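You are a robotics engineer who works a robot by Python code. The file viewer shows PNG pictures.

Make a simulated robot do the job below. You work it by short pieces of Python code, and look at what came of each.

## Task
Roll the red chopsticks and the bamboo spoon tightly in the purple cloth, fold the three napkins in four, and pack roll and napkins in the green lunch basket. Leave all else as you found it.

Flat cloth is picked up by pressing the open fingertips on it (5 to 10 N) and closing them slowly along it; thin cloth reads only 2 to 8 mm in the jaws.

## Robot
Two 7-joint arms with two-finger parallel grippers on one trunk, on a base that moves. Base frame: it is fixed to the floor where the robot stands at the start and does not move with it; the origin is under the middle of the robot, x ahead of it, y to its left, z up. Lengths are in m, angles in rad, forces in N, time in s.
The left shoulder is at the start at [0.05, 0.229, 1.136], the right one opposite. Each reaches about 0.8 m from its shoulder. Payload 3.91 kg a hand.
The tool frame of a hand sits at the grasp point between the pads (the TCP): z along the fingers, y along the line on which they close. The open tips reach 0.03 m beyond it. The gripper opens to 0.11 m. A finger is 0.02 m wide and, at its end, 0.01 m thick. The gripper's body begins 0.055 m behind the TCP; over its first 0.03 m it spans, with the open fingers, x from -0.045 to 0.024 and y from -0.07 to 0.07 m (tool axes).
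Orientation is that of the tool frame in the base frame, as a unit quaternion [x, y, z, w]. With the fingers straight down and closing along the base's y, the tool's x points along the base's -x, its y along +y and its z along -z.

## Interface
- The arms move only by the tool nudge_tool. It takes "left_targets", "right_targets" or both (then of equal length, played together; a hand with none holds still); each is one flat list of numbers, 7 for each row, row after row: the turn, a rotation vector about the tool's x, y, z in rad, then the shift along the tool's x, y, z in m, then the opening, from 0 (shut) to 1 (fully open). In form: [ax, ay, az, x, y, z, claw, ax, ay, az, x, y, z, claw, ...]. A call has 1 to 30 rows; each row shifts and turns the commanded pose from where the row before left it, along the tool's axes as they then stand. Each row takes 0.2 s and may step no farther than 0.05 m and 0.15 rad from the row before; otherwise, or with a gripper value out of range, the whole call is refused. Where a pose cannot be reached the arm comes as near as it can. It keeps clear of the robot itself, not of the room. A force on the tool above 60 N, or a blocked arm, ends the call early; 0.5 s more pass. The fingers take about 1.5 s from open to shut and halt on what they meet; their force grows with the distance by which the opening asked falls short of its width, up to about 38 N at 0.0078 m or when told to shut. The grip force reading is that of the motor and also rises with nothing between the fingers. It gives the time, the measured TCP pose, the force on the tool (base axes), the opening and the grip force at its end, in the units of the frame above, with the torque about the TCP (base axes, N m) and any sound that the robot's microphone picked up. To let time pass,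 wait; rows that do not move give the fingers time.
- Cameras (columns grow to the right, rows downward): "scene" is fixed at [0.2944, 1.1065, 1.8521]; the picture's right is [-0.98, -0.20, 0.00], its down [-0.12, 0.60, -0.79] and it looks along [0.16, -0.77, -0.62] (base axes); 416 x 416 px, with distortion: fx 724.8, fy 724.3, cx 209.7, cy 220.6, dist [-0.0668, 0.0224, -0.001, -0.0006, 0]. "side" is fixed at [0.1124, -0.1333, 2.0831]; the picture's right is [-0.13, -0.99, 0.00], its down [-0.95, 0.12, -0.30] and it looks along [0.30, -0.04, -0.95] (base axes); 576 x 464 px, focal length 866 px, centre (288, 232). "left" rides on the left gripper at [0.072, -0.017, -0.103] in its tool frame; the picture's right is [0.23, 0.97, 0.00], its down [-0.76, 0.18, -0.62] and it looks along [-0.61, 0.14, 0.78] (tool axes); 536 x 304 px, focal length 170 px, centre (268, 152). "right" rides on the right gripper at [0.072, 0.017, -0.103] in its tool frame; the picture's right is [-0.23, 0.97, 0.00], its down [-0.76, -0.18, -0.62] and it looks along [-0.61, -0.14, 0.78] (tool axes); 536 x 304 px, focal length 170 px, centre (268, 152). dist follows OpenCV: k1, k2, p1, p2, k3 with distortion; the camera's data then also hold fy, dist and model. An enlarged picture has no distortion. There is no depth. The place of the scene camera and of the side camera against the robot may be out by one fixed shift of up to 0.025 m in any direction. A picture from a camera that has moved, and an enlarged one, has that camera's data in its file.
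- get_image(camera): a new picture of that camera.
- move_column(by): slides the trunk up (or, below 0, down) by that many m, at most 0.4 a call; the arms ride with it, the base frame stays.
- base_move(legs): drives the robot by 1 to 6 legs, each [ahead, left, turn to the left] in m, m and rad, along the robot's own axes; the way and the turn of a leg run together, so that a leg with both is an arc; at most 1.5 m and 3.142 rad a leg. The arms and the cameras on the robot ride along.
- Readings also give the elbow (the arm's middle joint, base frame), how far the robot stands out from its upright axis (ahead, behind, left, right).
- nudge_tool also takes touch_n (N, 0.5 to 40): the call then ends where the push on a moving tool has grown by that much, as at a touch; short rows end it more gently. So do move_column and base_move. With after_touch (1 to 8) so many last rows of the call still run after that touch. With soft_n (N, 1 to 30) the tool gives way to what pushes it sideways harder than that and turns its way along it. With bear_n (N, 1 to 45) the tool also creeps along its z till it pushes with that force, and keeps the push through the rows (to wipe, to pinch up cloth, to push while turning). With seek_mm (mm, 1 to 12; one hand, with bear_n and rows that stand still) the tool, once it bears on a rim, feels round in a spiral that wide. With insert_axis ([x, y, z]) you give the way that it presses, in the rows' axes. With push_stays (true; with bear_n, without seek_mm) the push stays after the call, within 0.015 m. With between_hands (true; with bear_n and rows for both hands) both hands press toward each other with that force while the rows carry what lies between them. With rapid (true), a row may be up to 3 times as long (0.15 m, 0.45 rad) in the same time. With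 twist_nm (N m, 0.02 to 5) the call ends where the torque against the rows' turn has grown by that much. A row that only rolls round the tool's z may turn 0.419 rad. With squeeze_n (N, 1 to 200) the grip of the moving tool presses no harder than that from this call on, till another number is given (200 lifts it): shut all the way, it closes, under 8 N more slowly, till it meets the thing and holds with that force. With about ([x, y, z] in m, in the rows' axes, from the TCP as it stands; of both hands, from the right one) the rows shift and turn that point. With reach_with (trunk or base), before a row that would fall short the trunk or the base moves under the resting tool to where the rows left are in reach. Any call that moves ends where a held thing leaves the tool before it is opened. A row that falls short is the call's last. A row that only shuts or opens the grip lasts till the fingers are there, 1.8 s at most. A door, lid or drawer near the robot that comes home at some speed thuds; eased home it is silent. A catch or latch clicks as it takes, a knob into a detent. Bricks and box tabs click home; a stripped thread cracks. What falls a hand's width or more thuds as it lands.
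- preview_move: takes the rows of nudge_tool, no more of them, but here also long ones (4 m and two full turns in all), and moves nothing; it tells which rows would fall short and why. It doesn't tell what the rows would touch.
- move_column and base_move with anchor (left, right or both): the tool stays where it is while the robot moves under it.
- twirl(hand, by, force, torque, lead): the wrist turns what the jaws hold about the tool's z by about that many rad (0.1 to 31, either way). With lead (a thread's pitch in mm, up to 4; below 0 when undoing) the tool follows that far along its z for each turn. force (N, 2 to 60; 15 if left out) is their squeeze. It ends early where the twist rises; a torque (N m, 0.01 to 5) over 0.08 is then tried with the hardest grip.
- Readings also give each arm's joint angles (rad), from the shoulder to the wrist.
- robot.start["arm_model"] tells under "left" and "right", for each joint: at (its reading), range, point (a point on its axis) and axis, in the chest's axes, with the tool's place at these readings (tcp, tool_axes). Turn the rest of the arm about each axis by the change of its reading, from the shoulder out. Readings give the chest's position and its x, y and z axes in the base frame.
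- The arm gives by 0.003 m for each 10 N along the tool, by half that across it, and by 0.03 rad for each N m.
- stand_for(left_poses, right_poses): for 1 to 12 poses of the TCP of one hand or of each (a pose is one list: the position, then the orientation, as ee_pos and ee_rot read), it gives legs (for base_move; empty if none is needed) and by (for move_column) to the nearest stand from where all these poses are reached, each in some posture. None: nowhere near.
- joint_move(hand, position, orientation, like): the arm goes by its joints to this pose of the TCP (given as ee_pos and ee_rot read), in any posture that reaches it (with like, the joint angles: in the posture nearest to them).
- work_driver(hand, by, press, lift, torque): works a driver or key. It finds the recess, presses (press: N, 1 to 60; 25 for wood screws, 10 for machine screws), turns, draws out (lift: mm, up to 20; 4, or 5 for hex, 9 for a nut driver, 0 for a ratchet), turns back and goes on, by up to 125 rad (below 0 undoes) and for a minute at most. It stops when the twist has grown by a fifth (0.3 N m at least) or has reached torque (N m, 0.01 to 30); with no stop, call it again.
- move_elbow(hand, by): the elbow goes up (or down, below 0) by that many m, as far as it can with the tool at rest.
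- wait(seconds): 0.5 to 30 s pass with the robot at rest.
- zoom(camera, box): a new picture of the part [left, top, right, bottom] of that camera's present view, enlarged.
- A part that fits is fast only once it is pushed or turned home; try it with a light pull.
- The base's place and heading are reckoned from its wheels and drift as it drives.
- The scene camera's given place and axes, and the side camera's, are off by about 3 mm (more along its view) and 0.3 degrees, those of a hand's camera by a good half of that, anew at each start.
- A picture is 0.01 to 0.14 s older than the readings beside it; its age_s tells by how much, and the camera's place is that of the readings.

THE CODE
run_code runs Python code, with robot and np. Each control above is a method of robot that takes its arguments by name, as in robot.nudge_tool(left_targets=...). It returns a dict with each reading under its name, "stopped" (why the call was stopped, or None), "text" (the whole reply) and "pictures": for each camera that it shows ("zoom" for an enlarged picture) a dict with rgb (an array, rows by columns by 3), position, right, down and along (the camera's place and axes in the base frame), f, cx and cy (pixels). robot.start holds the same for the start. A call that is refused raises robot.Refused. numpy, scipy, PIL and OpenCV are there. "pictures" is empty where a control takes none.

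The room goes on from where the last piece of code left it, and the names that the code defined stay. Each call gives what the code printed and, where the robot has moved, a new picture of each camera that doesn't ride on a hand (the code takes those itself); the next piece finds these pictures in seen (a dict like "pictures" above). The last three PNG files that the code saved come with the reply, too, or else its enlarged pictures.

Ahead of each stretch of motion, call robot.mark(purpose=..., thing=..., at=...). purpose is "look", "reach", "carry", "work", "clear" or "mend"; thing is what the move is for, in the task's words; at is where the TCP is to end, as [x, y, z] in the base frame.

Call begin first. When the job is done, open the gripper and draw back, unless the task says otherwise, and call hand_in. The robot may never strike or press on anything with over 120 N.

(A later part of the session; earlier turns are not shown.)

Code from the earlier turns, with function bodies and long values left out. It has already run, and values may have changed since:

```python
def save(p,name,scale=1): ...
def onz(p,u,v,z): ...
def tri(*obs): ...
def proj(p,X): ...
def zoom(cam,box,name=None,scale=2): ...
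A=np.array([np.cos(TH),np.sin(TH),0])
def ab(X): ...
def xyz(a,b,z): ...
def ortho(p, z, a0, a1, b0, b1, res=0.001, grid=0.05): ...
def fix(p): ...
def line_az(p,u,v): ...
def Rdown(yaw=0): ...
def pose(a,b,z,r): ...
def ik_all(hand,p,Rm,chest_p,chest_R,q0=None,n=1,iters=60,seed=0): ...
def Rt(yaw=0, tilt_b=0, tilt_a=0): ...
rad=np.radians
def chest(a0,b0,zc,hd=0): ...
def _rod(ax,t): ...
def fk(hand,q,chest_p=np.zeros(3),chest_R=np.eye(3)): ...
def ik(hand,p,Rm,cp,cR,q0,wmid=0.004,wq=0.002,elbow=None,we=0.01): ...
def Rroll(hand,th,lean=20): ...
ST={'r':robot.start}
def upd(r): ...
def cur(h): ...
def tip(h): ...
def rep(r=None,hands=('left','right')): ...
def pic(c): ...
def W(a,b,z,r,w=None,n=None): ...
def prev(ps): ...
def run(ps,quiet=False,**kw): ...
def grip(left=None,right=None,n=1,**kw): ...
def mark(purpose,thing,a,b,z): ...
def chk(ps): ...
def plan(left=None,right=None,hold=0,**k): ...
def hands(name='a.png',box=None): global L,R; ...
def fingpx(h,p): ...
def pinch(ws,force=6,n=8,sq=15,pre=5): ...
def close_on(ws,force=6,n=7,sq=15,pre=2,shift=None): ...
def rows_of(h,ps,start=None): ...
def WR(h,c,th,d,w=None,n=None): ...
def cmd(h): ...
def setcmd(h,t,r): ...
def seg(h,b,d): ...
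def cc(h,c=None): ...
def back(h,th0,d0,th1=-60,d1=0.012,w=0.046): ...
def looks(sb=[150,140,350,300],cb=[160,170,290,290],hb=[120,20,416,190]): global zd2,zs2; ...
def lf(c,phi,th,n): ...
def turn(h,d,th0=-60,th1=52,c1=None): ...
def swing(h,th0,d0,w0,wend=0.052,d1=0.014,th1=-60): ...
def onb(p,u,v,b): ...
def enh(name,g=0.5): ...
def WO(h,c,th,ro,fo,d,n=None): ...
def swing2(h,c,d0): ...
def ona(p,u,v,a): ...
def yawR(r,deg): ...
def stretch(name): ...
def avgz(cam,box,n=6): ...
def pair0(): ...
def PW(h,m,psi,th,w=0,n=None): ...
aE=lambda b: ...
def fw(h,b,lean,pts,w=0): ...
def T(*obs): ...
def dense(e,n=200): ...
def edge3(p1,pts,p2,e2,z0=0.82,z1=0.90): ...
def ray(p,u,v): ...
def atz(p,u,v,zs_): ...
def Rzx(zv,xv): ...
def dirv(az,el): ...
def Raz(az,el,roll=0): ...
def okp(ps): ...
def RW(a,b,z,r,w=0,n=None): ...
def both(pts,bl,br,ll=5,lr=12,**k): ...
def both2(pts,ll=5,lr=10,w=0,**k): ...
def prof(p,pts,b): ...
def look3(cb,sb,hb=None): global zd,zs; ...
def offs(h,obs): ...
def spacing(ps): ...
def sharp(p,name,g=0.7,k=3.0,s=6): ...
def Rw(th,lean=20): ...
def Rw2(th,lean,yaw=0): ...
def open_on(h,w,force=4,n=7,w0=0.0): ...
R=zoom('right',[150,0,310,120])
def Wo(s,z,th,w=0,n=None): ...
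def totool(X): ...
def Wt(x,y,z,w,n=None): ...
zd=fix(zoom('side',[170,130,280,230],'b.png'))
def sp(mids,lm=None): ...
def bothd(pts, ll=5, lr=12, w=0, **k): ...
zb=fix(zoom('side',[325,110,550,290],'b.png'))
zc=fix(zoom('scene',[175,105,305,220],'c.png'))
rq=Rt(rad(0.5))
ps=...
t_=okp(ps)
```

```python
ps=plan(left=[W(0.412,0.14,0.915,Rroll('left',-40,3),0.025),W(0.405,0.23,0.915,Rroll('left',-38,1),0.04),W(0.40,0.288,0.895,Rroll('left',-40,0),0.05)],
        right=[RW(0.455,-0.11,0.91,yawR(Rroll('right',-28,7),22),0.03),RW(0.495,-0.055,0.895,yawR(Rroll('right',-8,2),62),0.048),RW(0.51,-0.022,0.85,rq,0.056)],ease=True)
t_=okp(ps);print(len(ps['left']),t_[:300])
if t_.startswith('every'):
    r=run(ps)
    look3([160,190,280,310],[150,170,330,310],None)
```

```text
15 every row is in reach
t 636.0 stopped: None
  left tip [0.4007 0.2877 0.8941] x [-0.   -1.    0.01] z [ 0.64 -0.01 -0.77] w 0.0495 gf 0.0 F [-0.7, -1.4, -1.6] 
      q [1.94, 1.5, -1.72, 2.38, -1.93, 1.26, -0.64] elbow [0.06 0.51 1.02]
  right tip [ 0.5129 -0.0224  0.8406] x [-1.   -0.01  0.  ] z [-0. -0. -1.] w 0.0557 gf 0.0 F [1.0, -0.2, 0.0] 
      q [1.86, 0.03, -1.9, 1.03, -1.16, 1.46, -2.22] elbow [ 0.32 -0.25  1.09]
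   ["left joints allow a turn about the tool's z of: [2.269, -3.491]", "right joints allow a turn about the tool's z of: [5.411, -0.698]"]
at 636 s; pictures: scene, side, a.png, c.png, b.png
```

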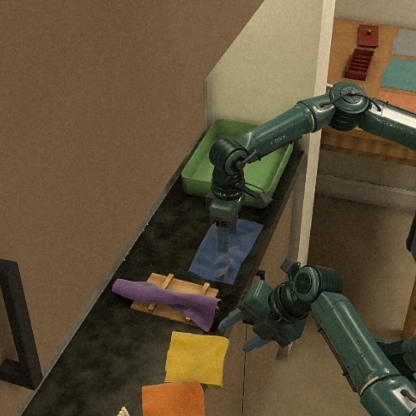

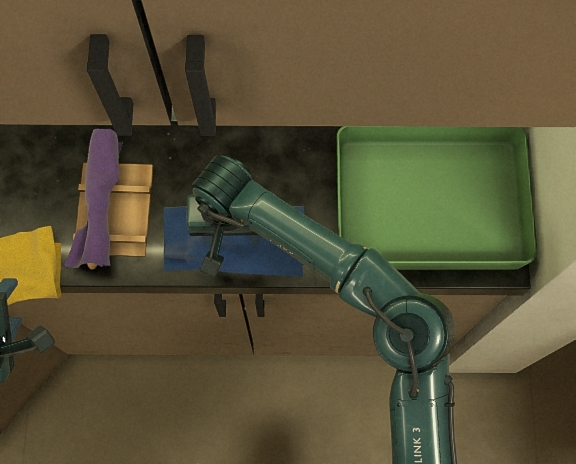

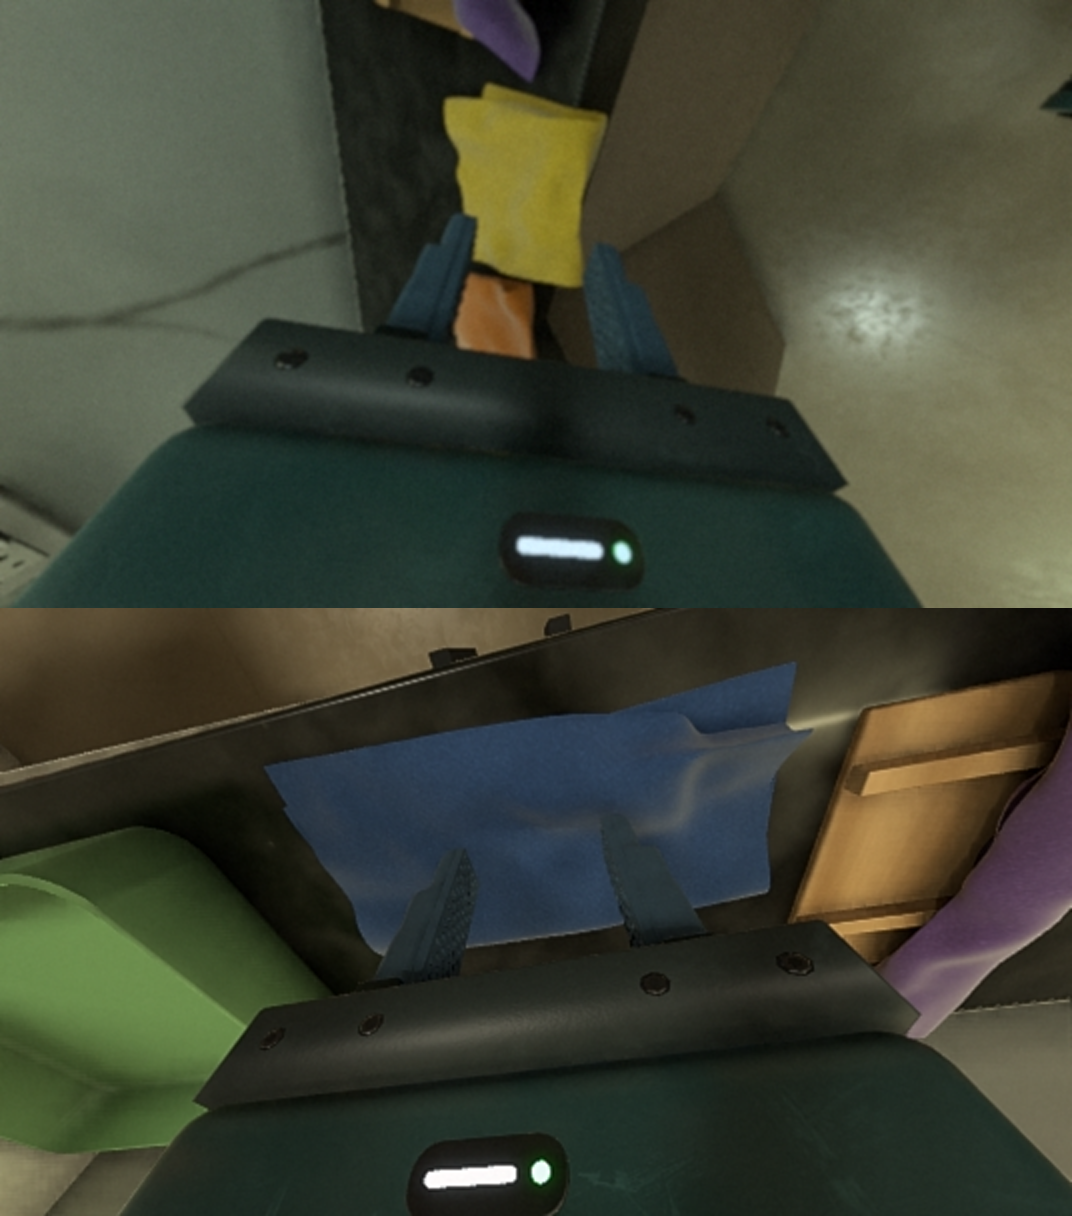

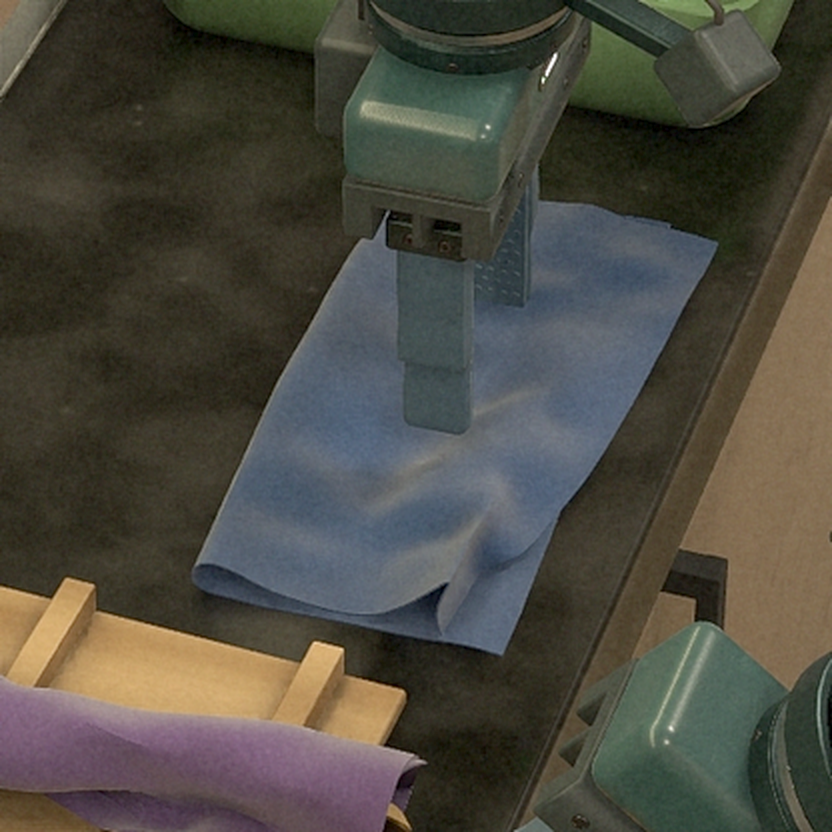

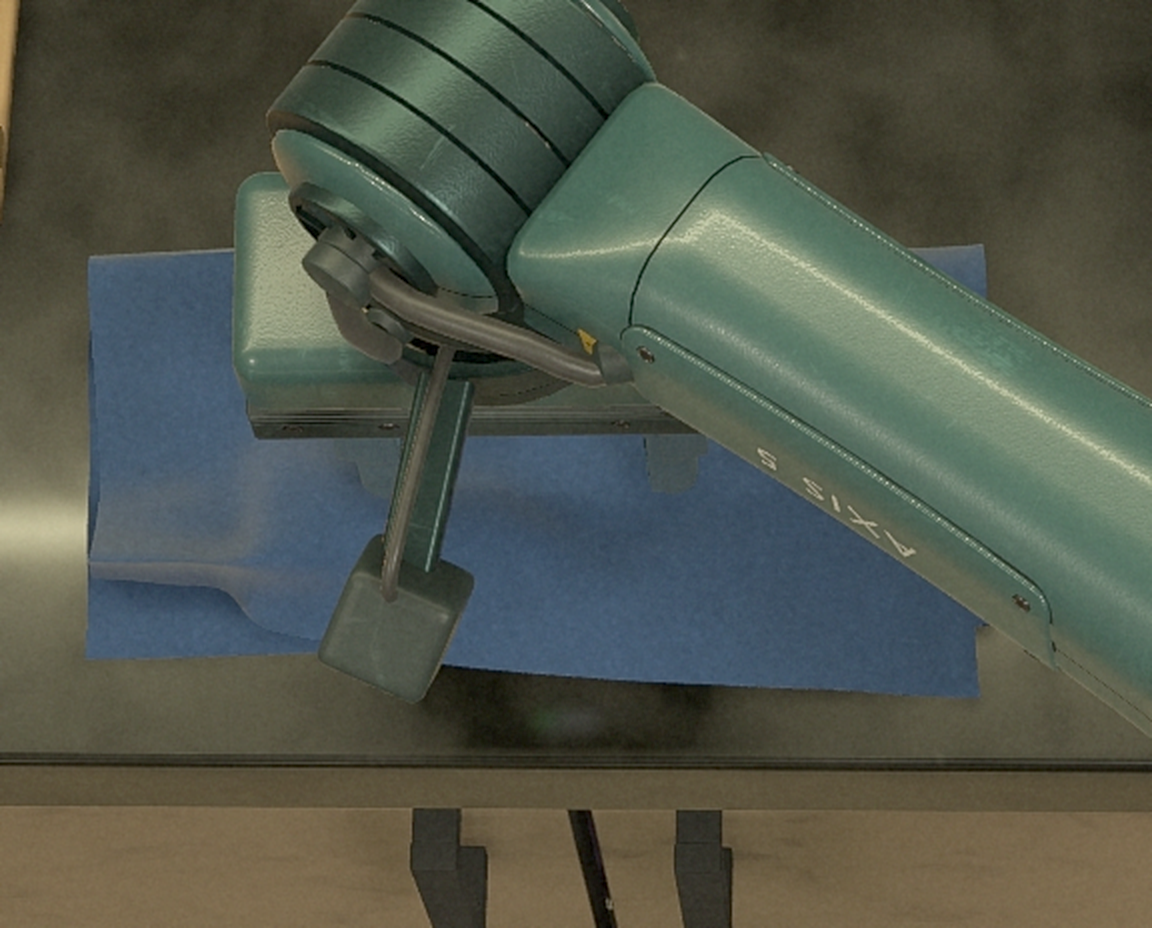

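```python
f1=atz(zd,695,488,0.851)[0];f2=atz(zd,362,488,0.851)[0];print(f1,f2,(f1+f2)/2)
cs=[atz(R,u,v-608,z)[0] for u,v,z in [(796,662,0.8185),(266,767,0.8195),(284,808,0.8185),(768,890,0.824)]];print(cs)
```

```text
[ 0.4957 -0.0595  0.851 ] [0.4957 0.0182 0.851 ] [ 0.4957  -0.02065  0.851  ]
[array([0.466 , 0.0868, 0.8185]), array([ 0.4557, -0.1304,  0.8195]), array([ 0.4737, -0.1358,  0.8185]), array([0.5685, 0.0934, 0.824 ])]
at 636 s; pictures: none, as the robot has not moved
```

```python
mark('work','blue napkin',0.516,-0.022,0.99)
ps=plan(right=[RW(0.513,-0.022,0.830,rq,0.056,n=3)]);r=run(ps,quiet=True)
r=close_on({'right':0.056},force=10,n=11,sq=20,pre=3)
look3([170,190,280,300],[150,170,330,310],None)
```

```text
t 647.1 stopped: None
  right tip [ 0.5168 -0.0217  0.8202] x [-1.   -0.   -0.01] z [ 0.01  0.   -1.  ] w 0.0024 gf 19.2 F [1.8, 1.1, 8.9] 
      q [1.82, 0.03, -1.91, 1.03, -1.19, 1.42, -2.22] elbow [ 0.32 -0.25  1.08]
   ["right joints allow a turn about the tool's z of: [5.411, -0.698]"]
at 647 s; pictures: scene, side, a.png, c.png, b.png
```

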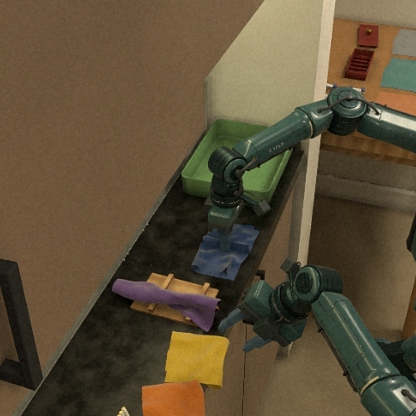

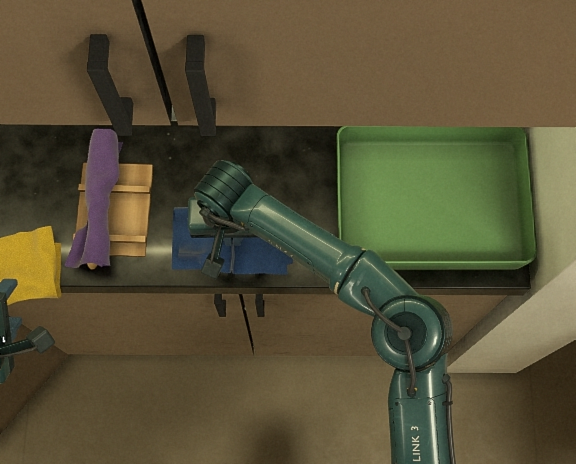

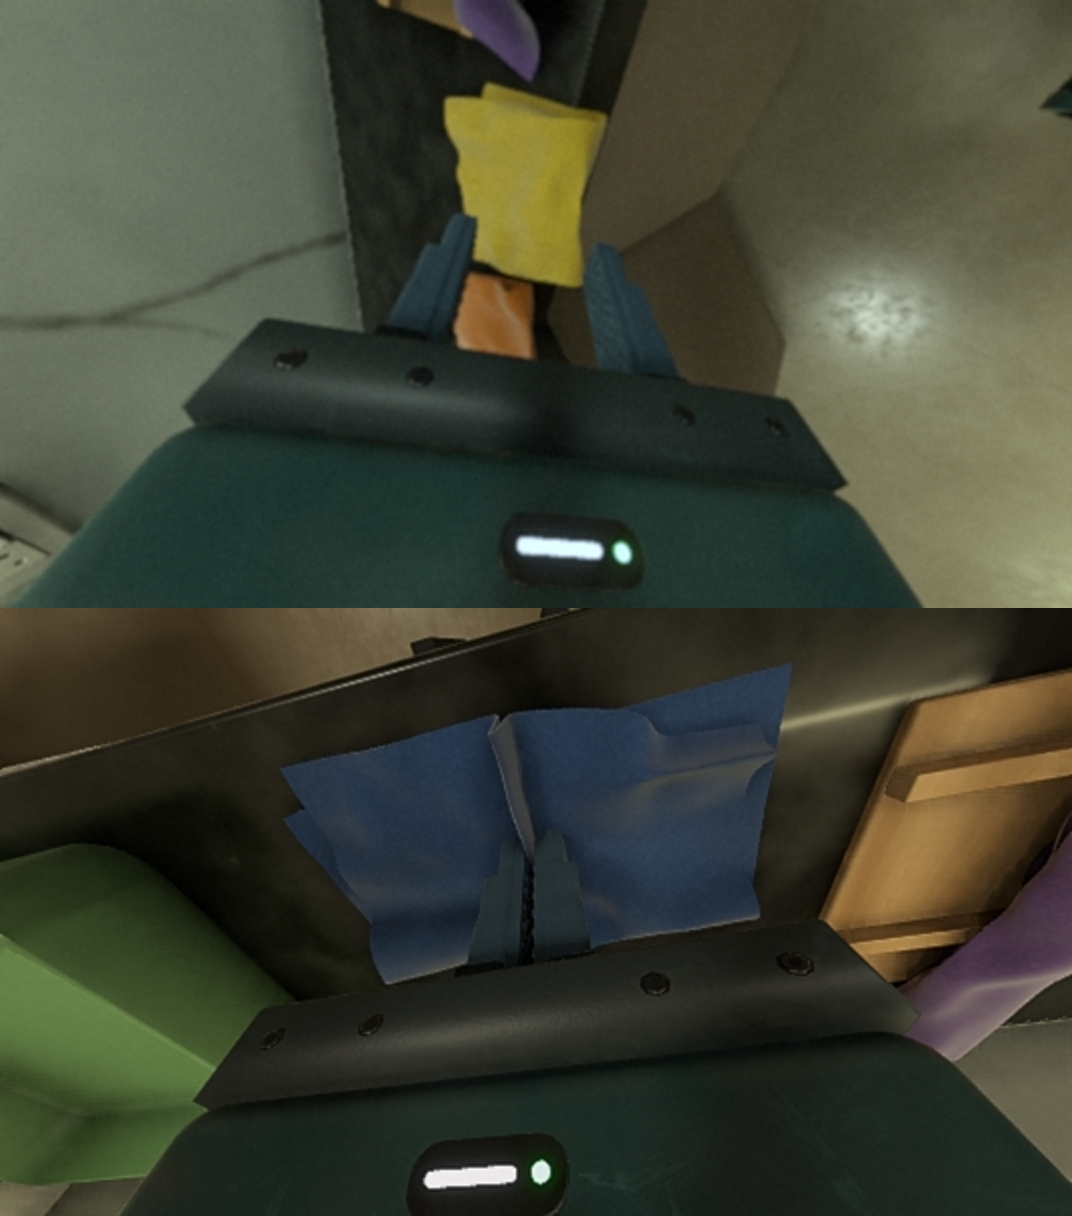

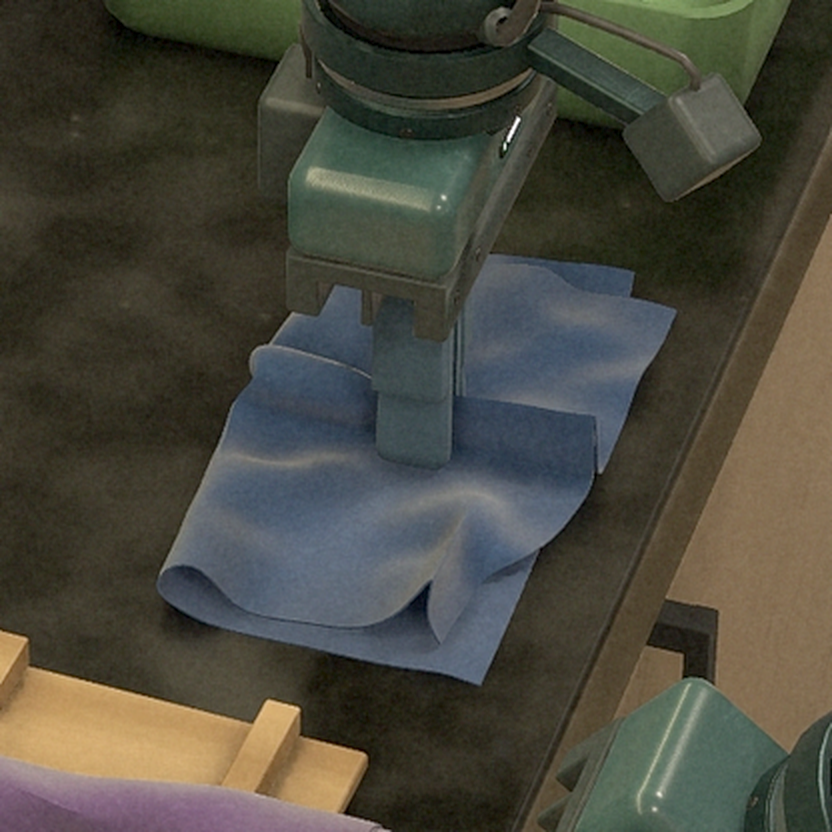

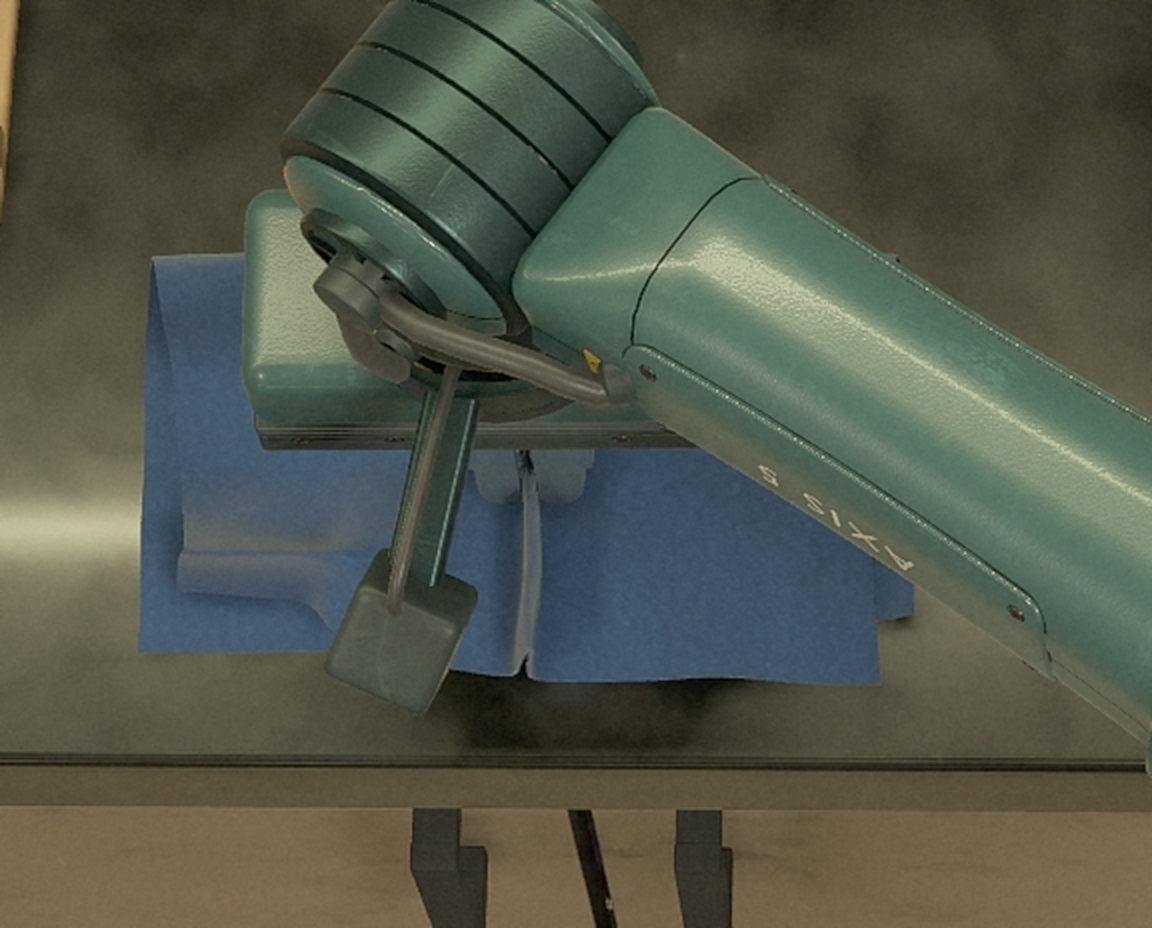

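```python
ps=plan(right=[RW(0.513,-0.022,0.868,rq,0,n=5)]);r=run(ps)
look3([170,190,280,300],[150,170,330,310],None)
```

```text
t 649.0 stopped: None
  right tip [ 0.5163 -0.0218  0.8564] x [-1.   -0.01  0.01] z [-0.01 -0.   -1.  ] w 0.0024 gf 19.3 F [1.3, 0.1, -0.9] 
      q [1.86, 0.02, -1.88, 0.99, -1.16, 1.5, -2.25] elbow [ 0.32 -0.25  1.09]
   ["right joints allow a turn about the tool's z of: [5.411, -0.698]"]
at 649 s; pictures: scene, side, a.png, c.png, b.png
```

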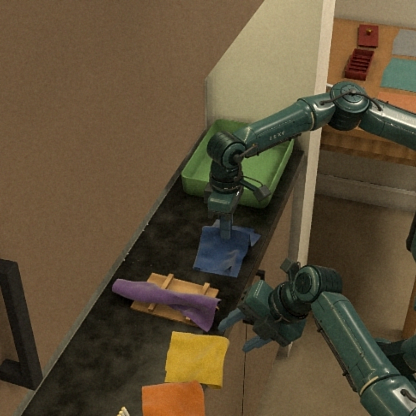

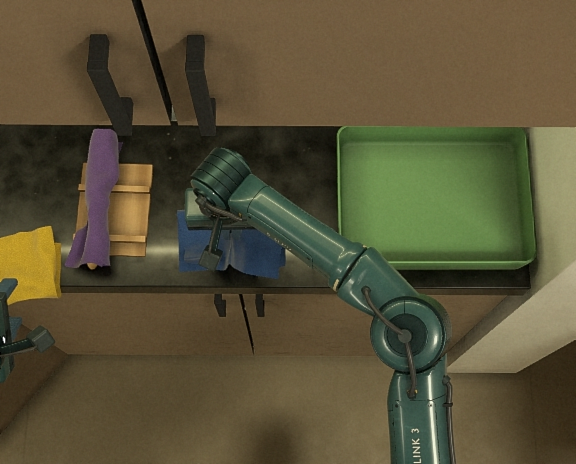

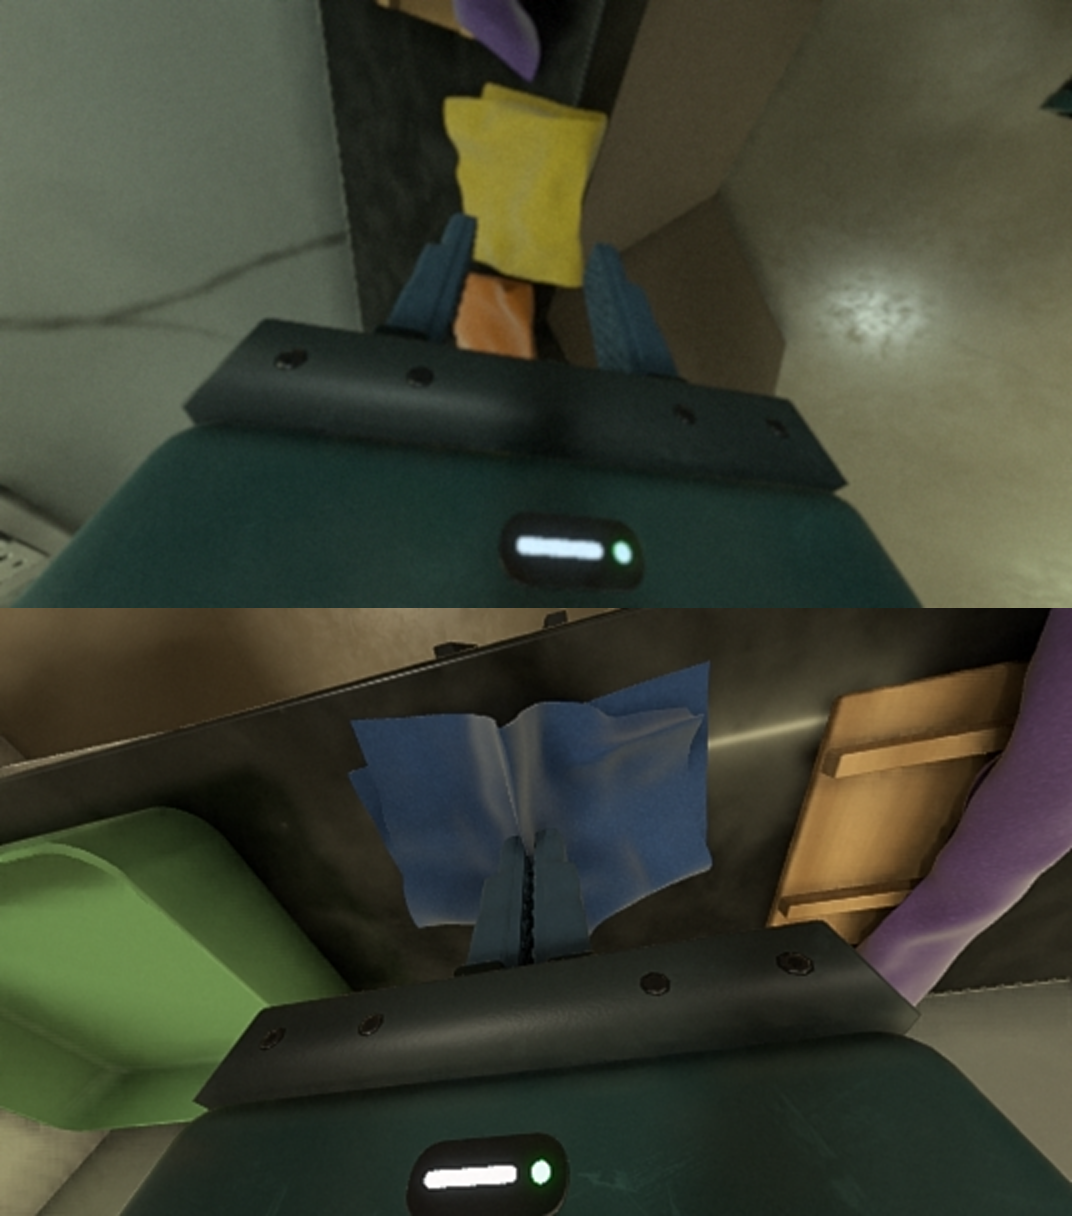

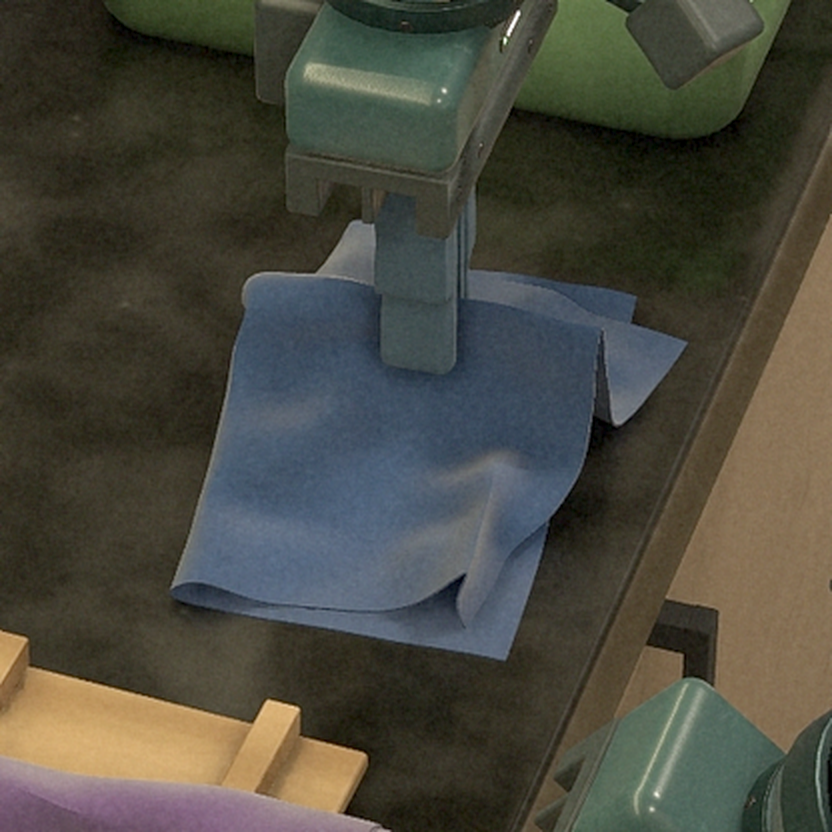

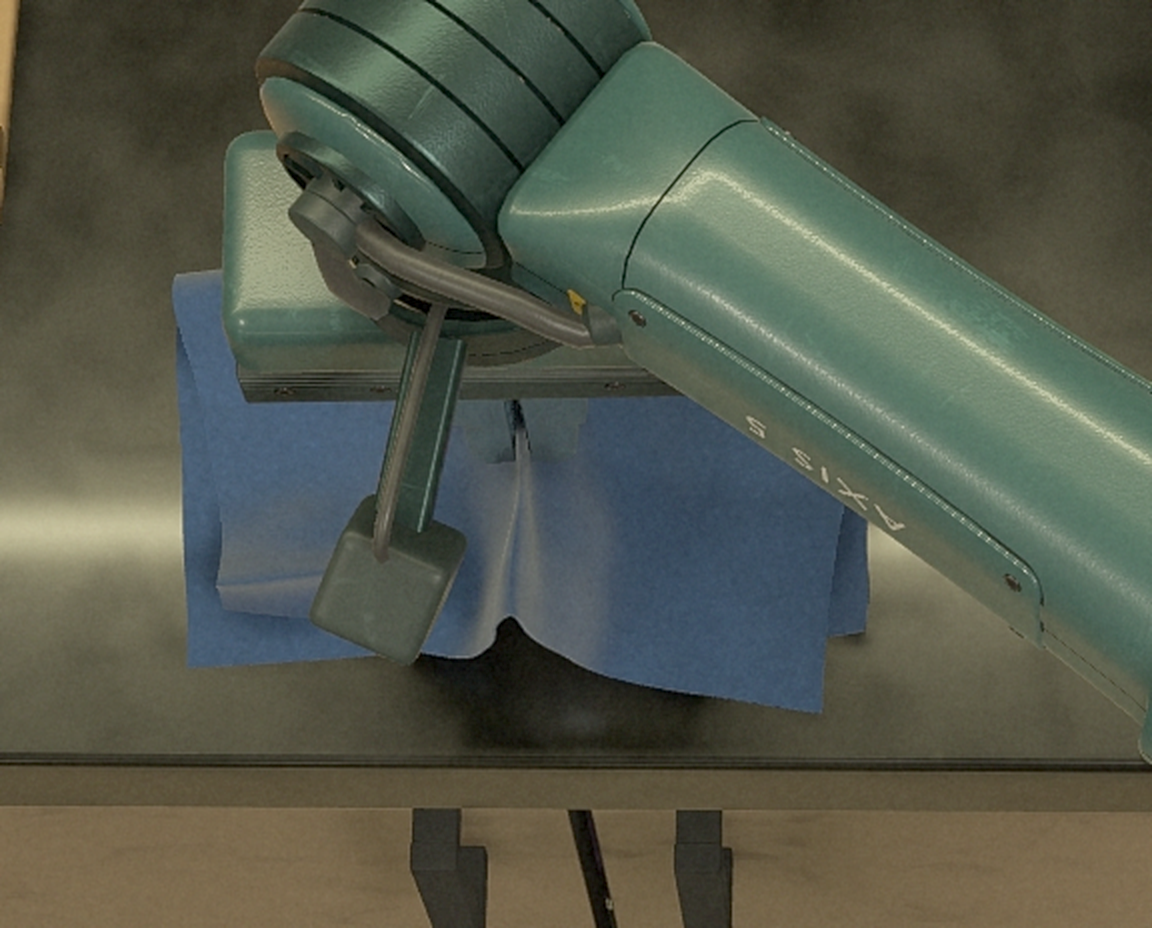

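```python
def partclear(h='right'):
    e=ab(np.array(ST['r'][h+'_elbow']));p,r_=cur(h);w=ab(p-0.19*r_.as_matrix()[:,2])
    P=e+(w-e)*np.linspace(0,1,50)[:,None]
    dd=np.hypot(np.maximum(0.423-P[:,0],0),np.maximum(P[:,1]+0.473,0));return e.round(3),w.round(3),dd.min().round(3)
mark('carry','blue napkin',0.555,-0.378,0.86)
ps=plan(right=[RW(0.514,-0.024,0.925,rq,0),RW(0.52,-0.06,0.99,yawR(Rroll('right',-3,0),75),0),RW(0.555,-0.19,1.015,yawR(Rroll('right',-14,0),40),0),RW(0.60,-0.31,1.01,yawR(Rroll('right',-25,-2),10),0),RW(0.618,-0.36,0.99,Rroll('right',-28,-3),0)],ease=True,dl=0.025,hold=2)
t_=okp(ps);print(len(ps['right']),t_[:300])
if t_.startswith('every'):
    r=run(ps);print(partclear())
    look3([170,70,310,210],[340,110,560,290],None)
```

```text
22 every row is in reach
t 653.5 stopped: None
  right tip [ 0.6201 -0.3618  0.9798] x [ 0.03  1.   -0.04] z [ 0.47 -0.05 -0.88] w 0.0024 gf 19.6 F [0.8, 0.6, -0.3] 
      q [2.16, 0.7, -2.07, 1.17, -1.36, 1.22, -1.14] elbow [ 0.23 -0.45  1.14]
   ["right joints allow a turn about the tool's z of: [4.189, -1.745]"]
(array([ 0.232, -0.445,  1.138]), array([ 0.516, -0.352,  1.173]), np.float64(0.086))
at 654 s; pictures: scene, side, a.png, c.png, b.png
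```

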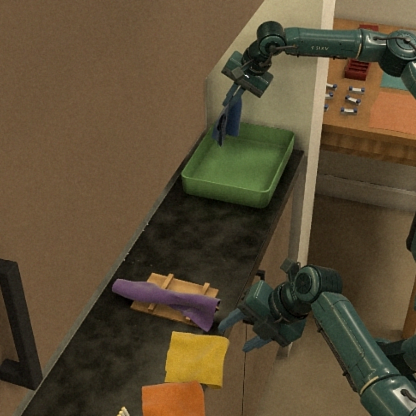

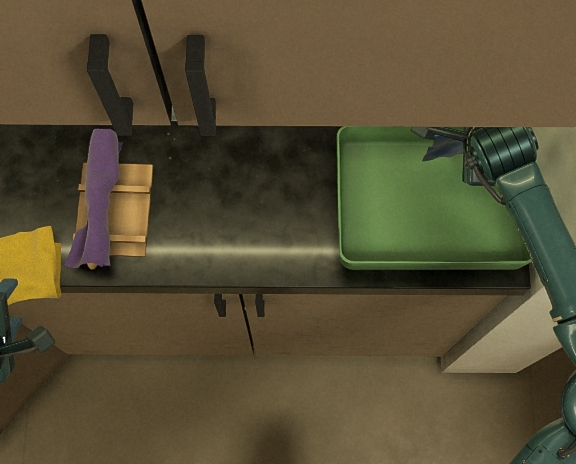

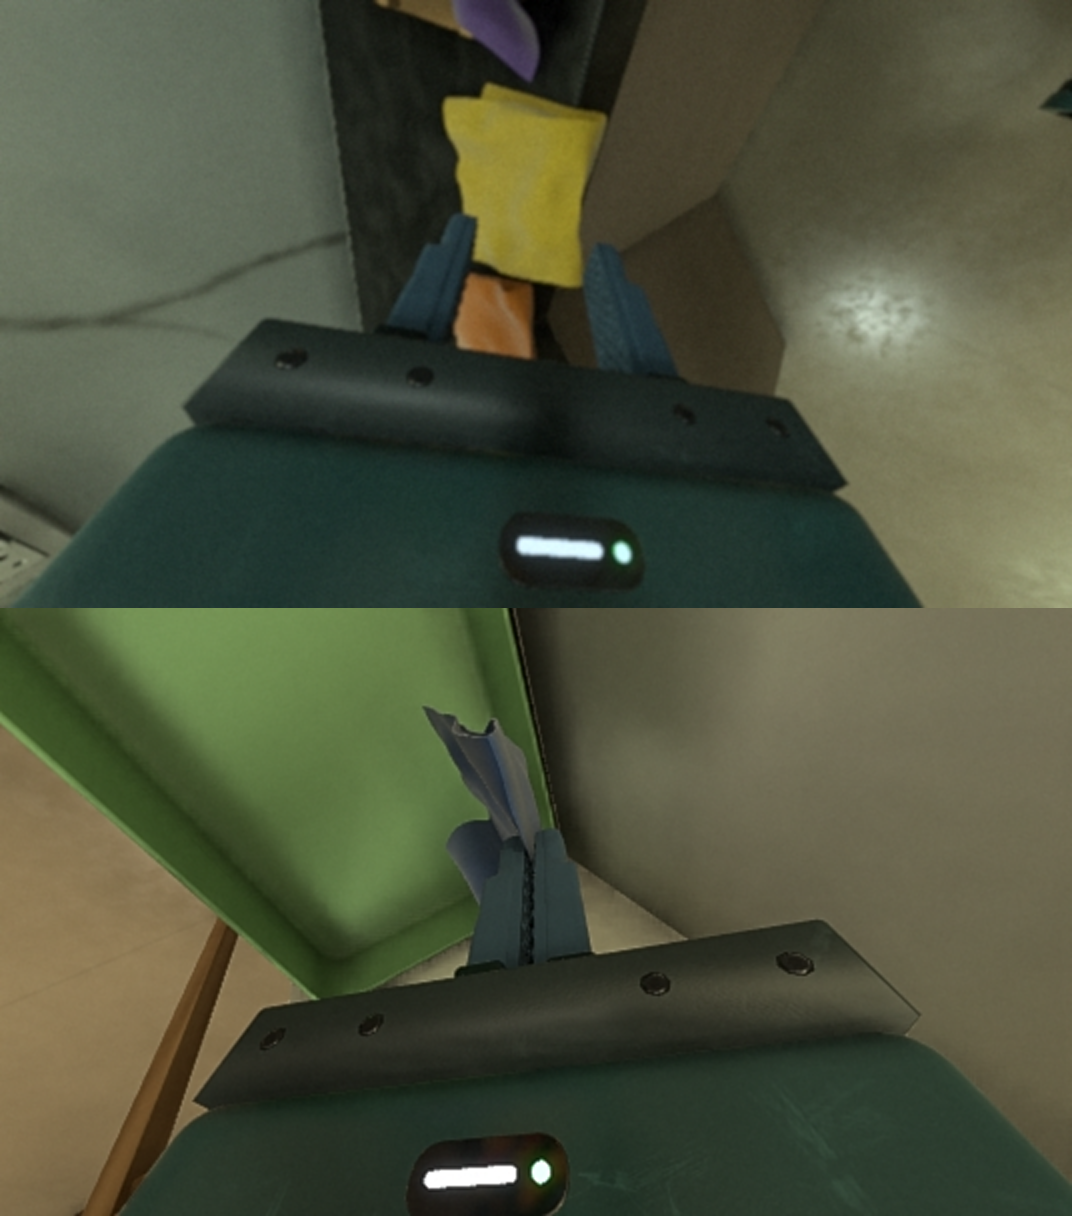

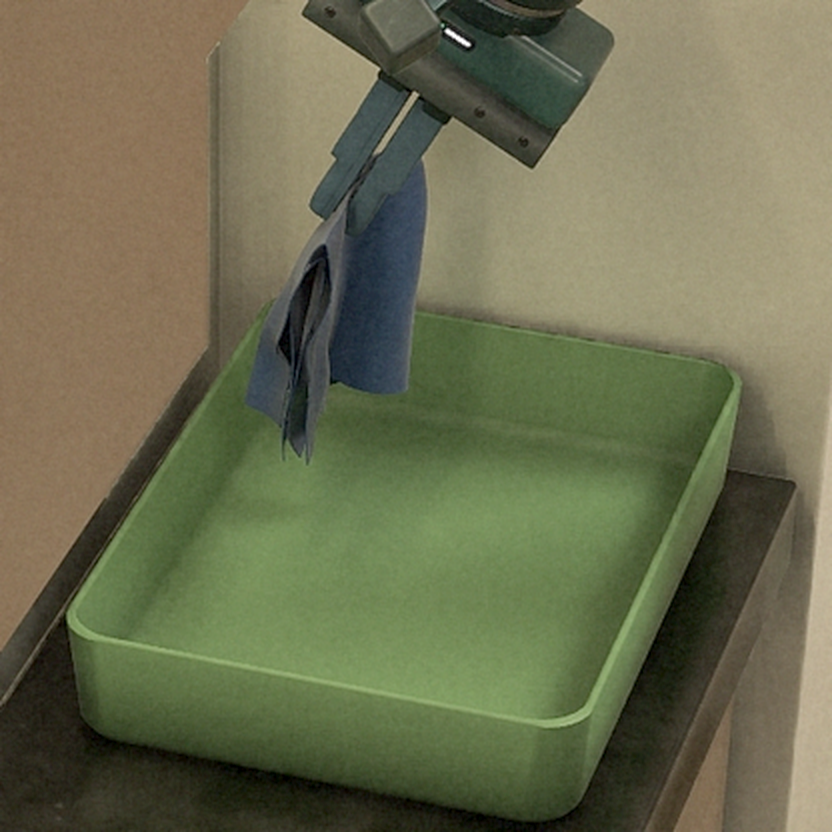

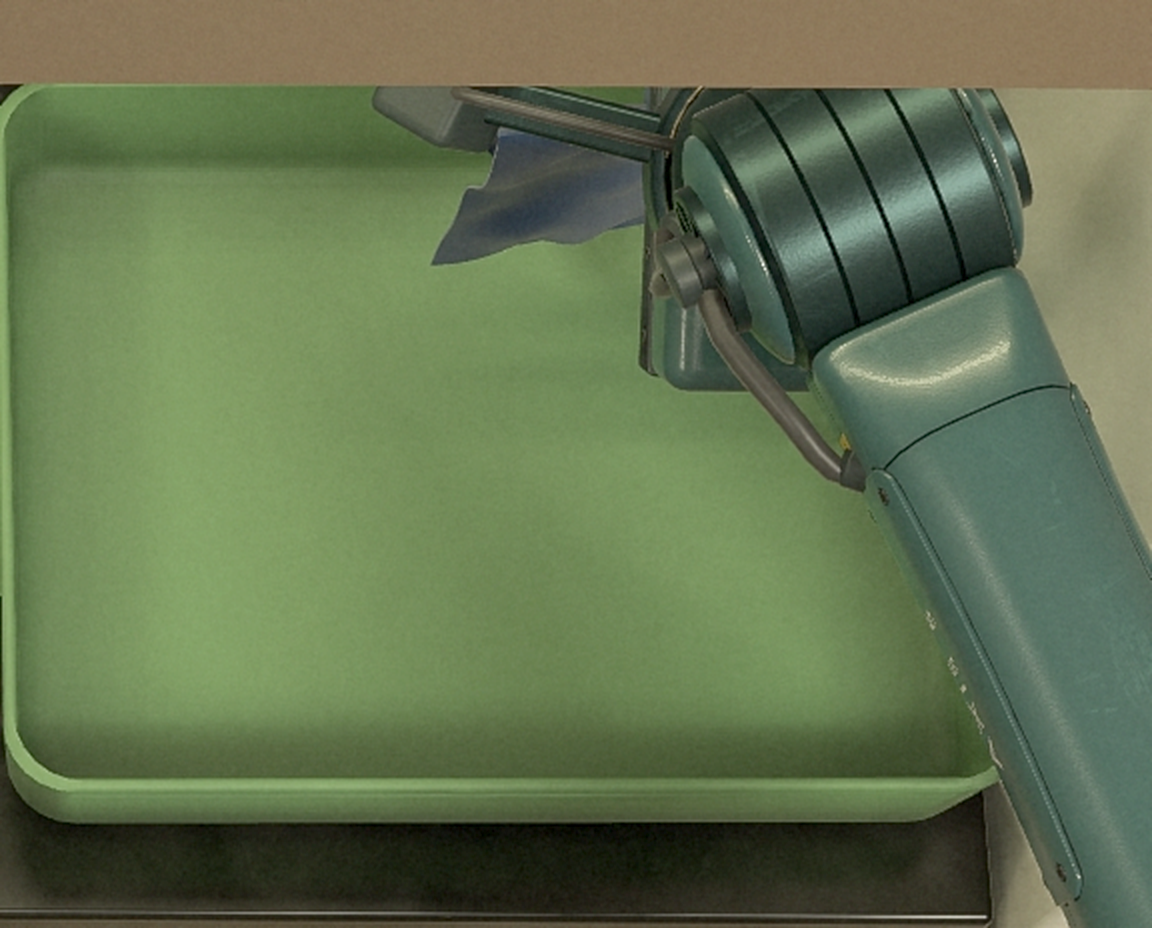

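```python
Rz=zoom('right',[190,35,310,160],'a.png');enh('a.png',0.7)
zs=fix(zoom('scene',[195,85,260,155],'c.png'));enh('c.png',0.65)
```

```text
at 654 s; pictures: a.png, c.png
```

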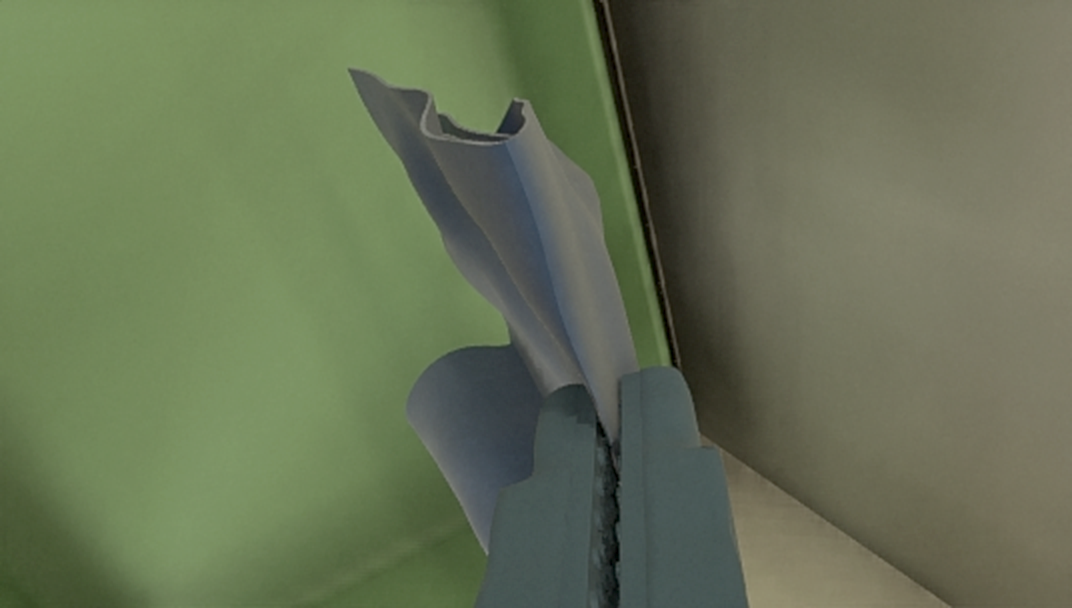

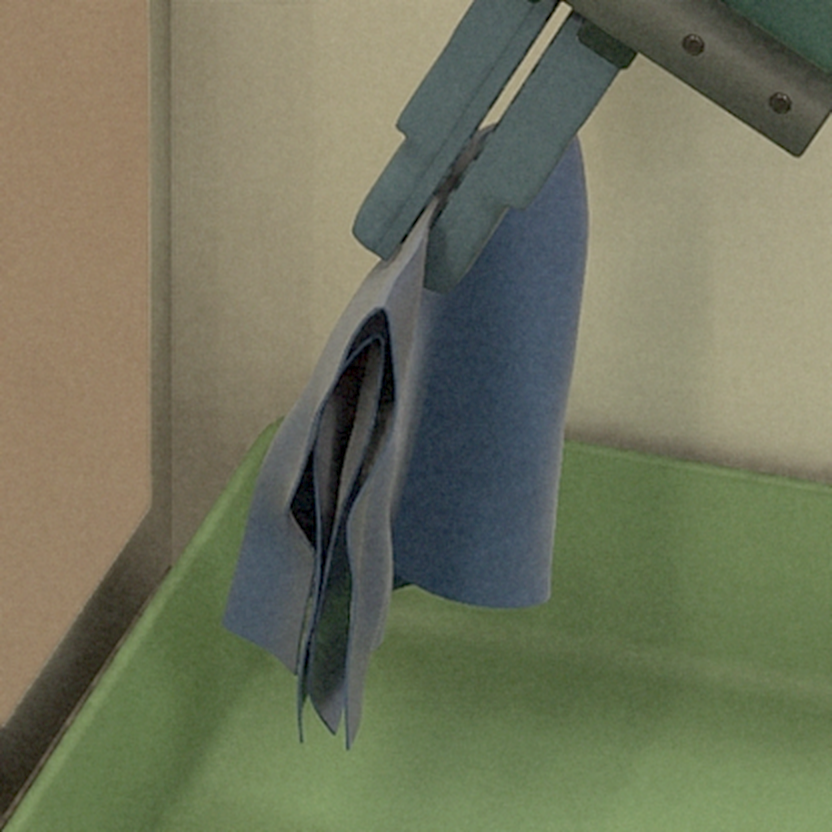

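```python
for nm,o1,o2 in [('near-open corner',(348,69),(349,750)),('curl',(407,405),(550,600)),('far bulge',(597,190),(223,625)),('far-open',(516,100),(301,742))]:
    print(nm,T((Rz,*o1),(zs,*o2)),tri((Rz,o1[0]/2,o1[1]/2),(zs,o2[0]/2,o2[1]/2))[1])
print('finger',T((Rz,622,376),(zs,383,259)))
```

```text
near-open corner [ 0.6106 -0.3038  0.8992] [0.0017, 0.0017]
curl [ 0.591  -0.3783  0.8961] [0.0035, 0.0035]
far bulge [ 0.655  -0.3448  0.8994] [0.0048, 0.0048]
far-open [ 0.6367 -0.3219  0.8901] [0.0118, 0.0118]
finger [ 0.6159 -0.3435  0.9933]
at 654 s; pictures: none, as the robot has not moved
```

```python
def Rb(a,z,th,w=0,n=None,b=-0.38): return RW(a,b,z,Rroll('right',th,-2),w,n)
ps=plan(right=[Rb(0.620,0.945,-28,n=3,b=-0.376),Rb(0.616,0.921,-28,n=3),Rb(0.583,0.908,-28,n=4),Rb(0.552,0.887,-27,n=4),Rb(0.53,0.862,-25,n=3),Rb(0.52,0.847,-23,n=3)],hold=1)
t_=okp(ps);print(len(ps['right']),t_[:300])
if t_.startswith('every'):
    r=run(ps);print(partclear())
    look3([190,100,300,210],[380,130,560,290],None)
```

```text
23 every row is in reach
t 658.3 stopped: None
  right tip [ 0.523  -0.3796  0.8389] x [ 0.01  1.   -0.04] z [ 0.39 -0.04 -0.92] w 0.0024 gf 19.1 F [0.9, 0.6, -0.3] 
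      q [2.08, 1.03, -2.15, 1.7, -1.61, 1.11, -0.9] elbow [ 0.18 -0.52  1.08]
   ["right joints allow a turn about the tool's z of: [3.84, -2.094]"]
(array([ 0.178, -0.516,  1.083]), array([ 0.438, -0.371,  1.041]), np.float64(0.082))
at 658 s; pictures: scene, side, a.png, c.png, b.png
```

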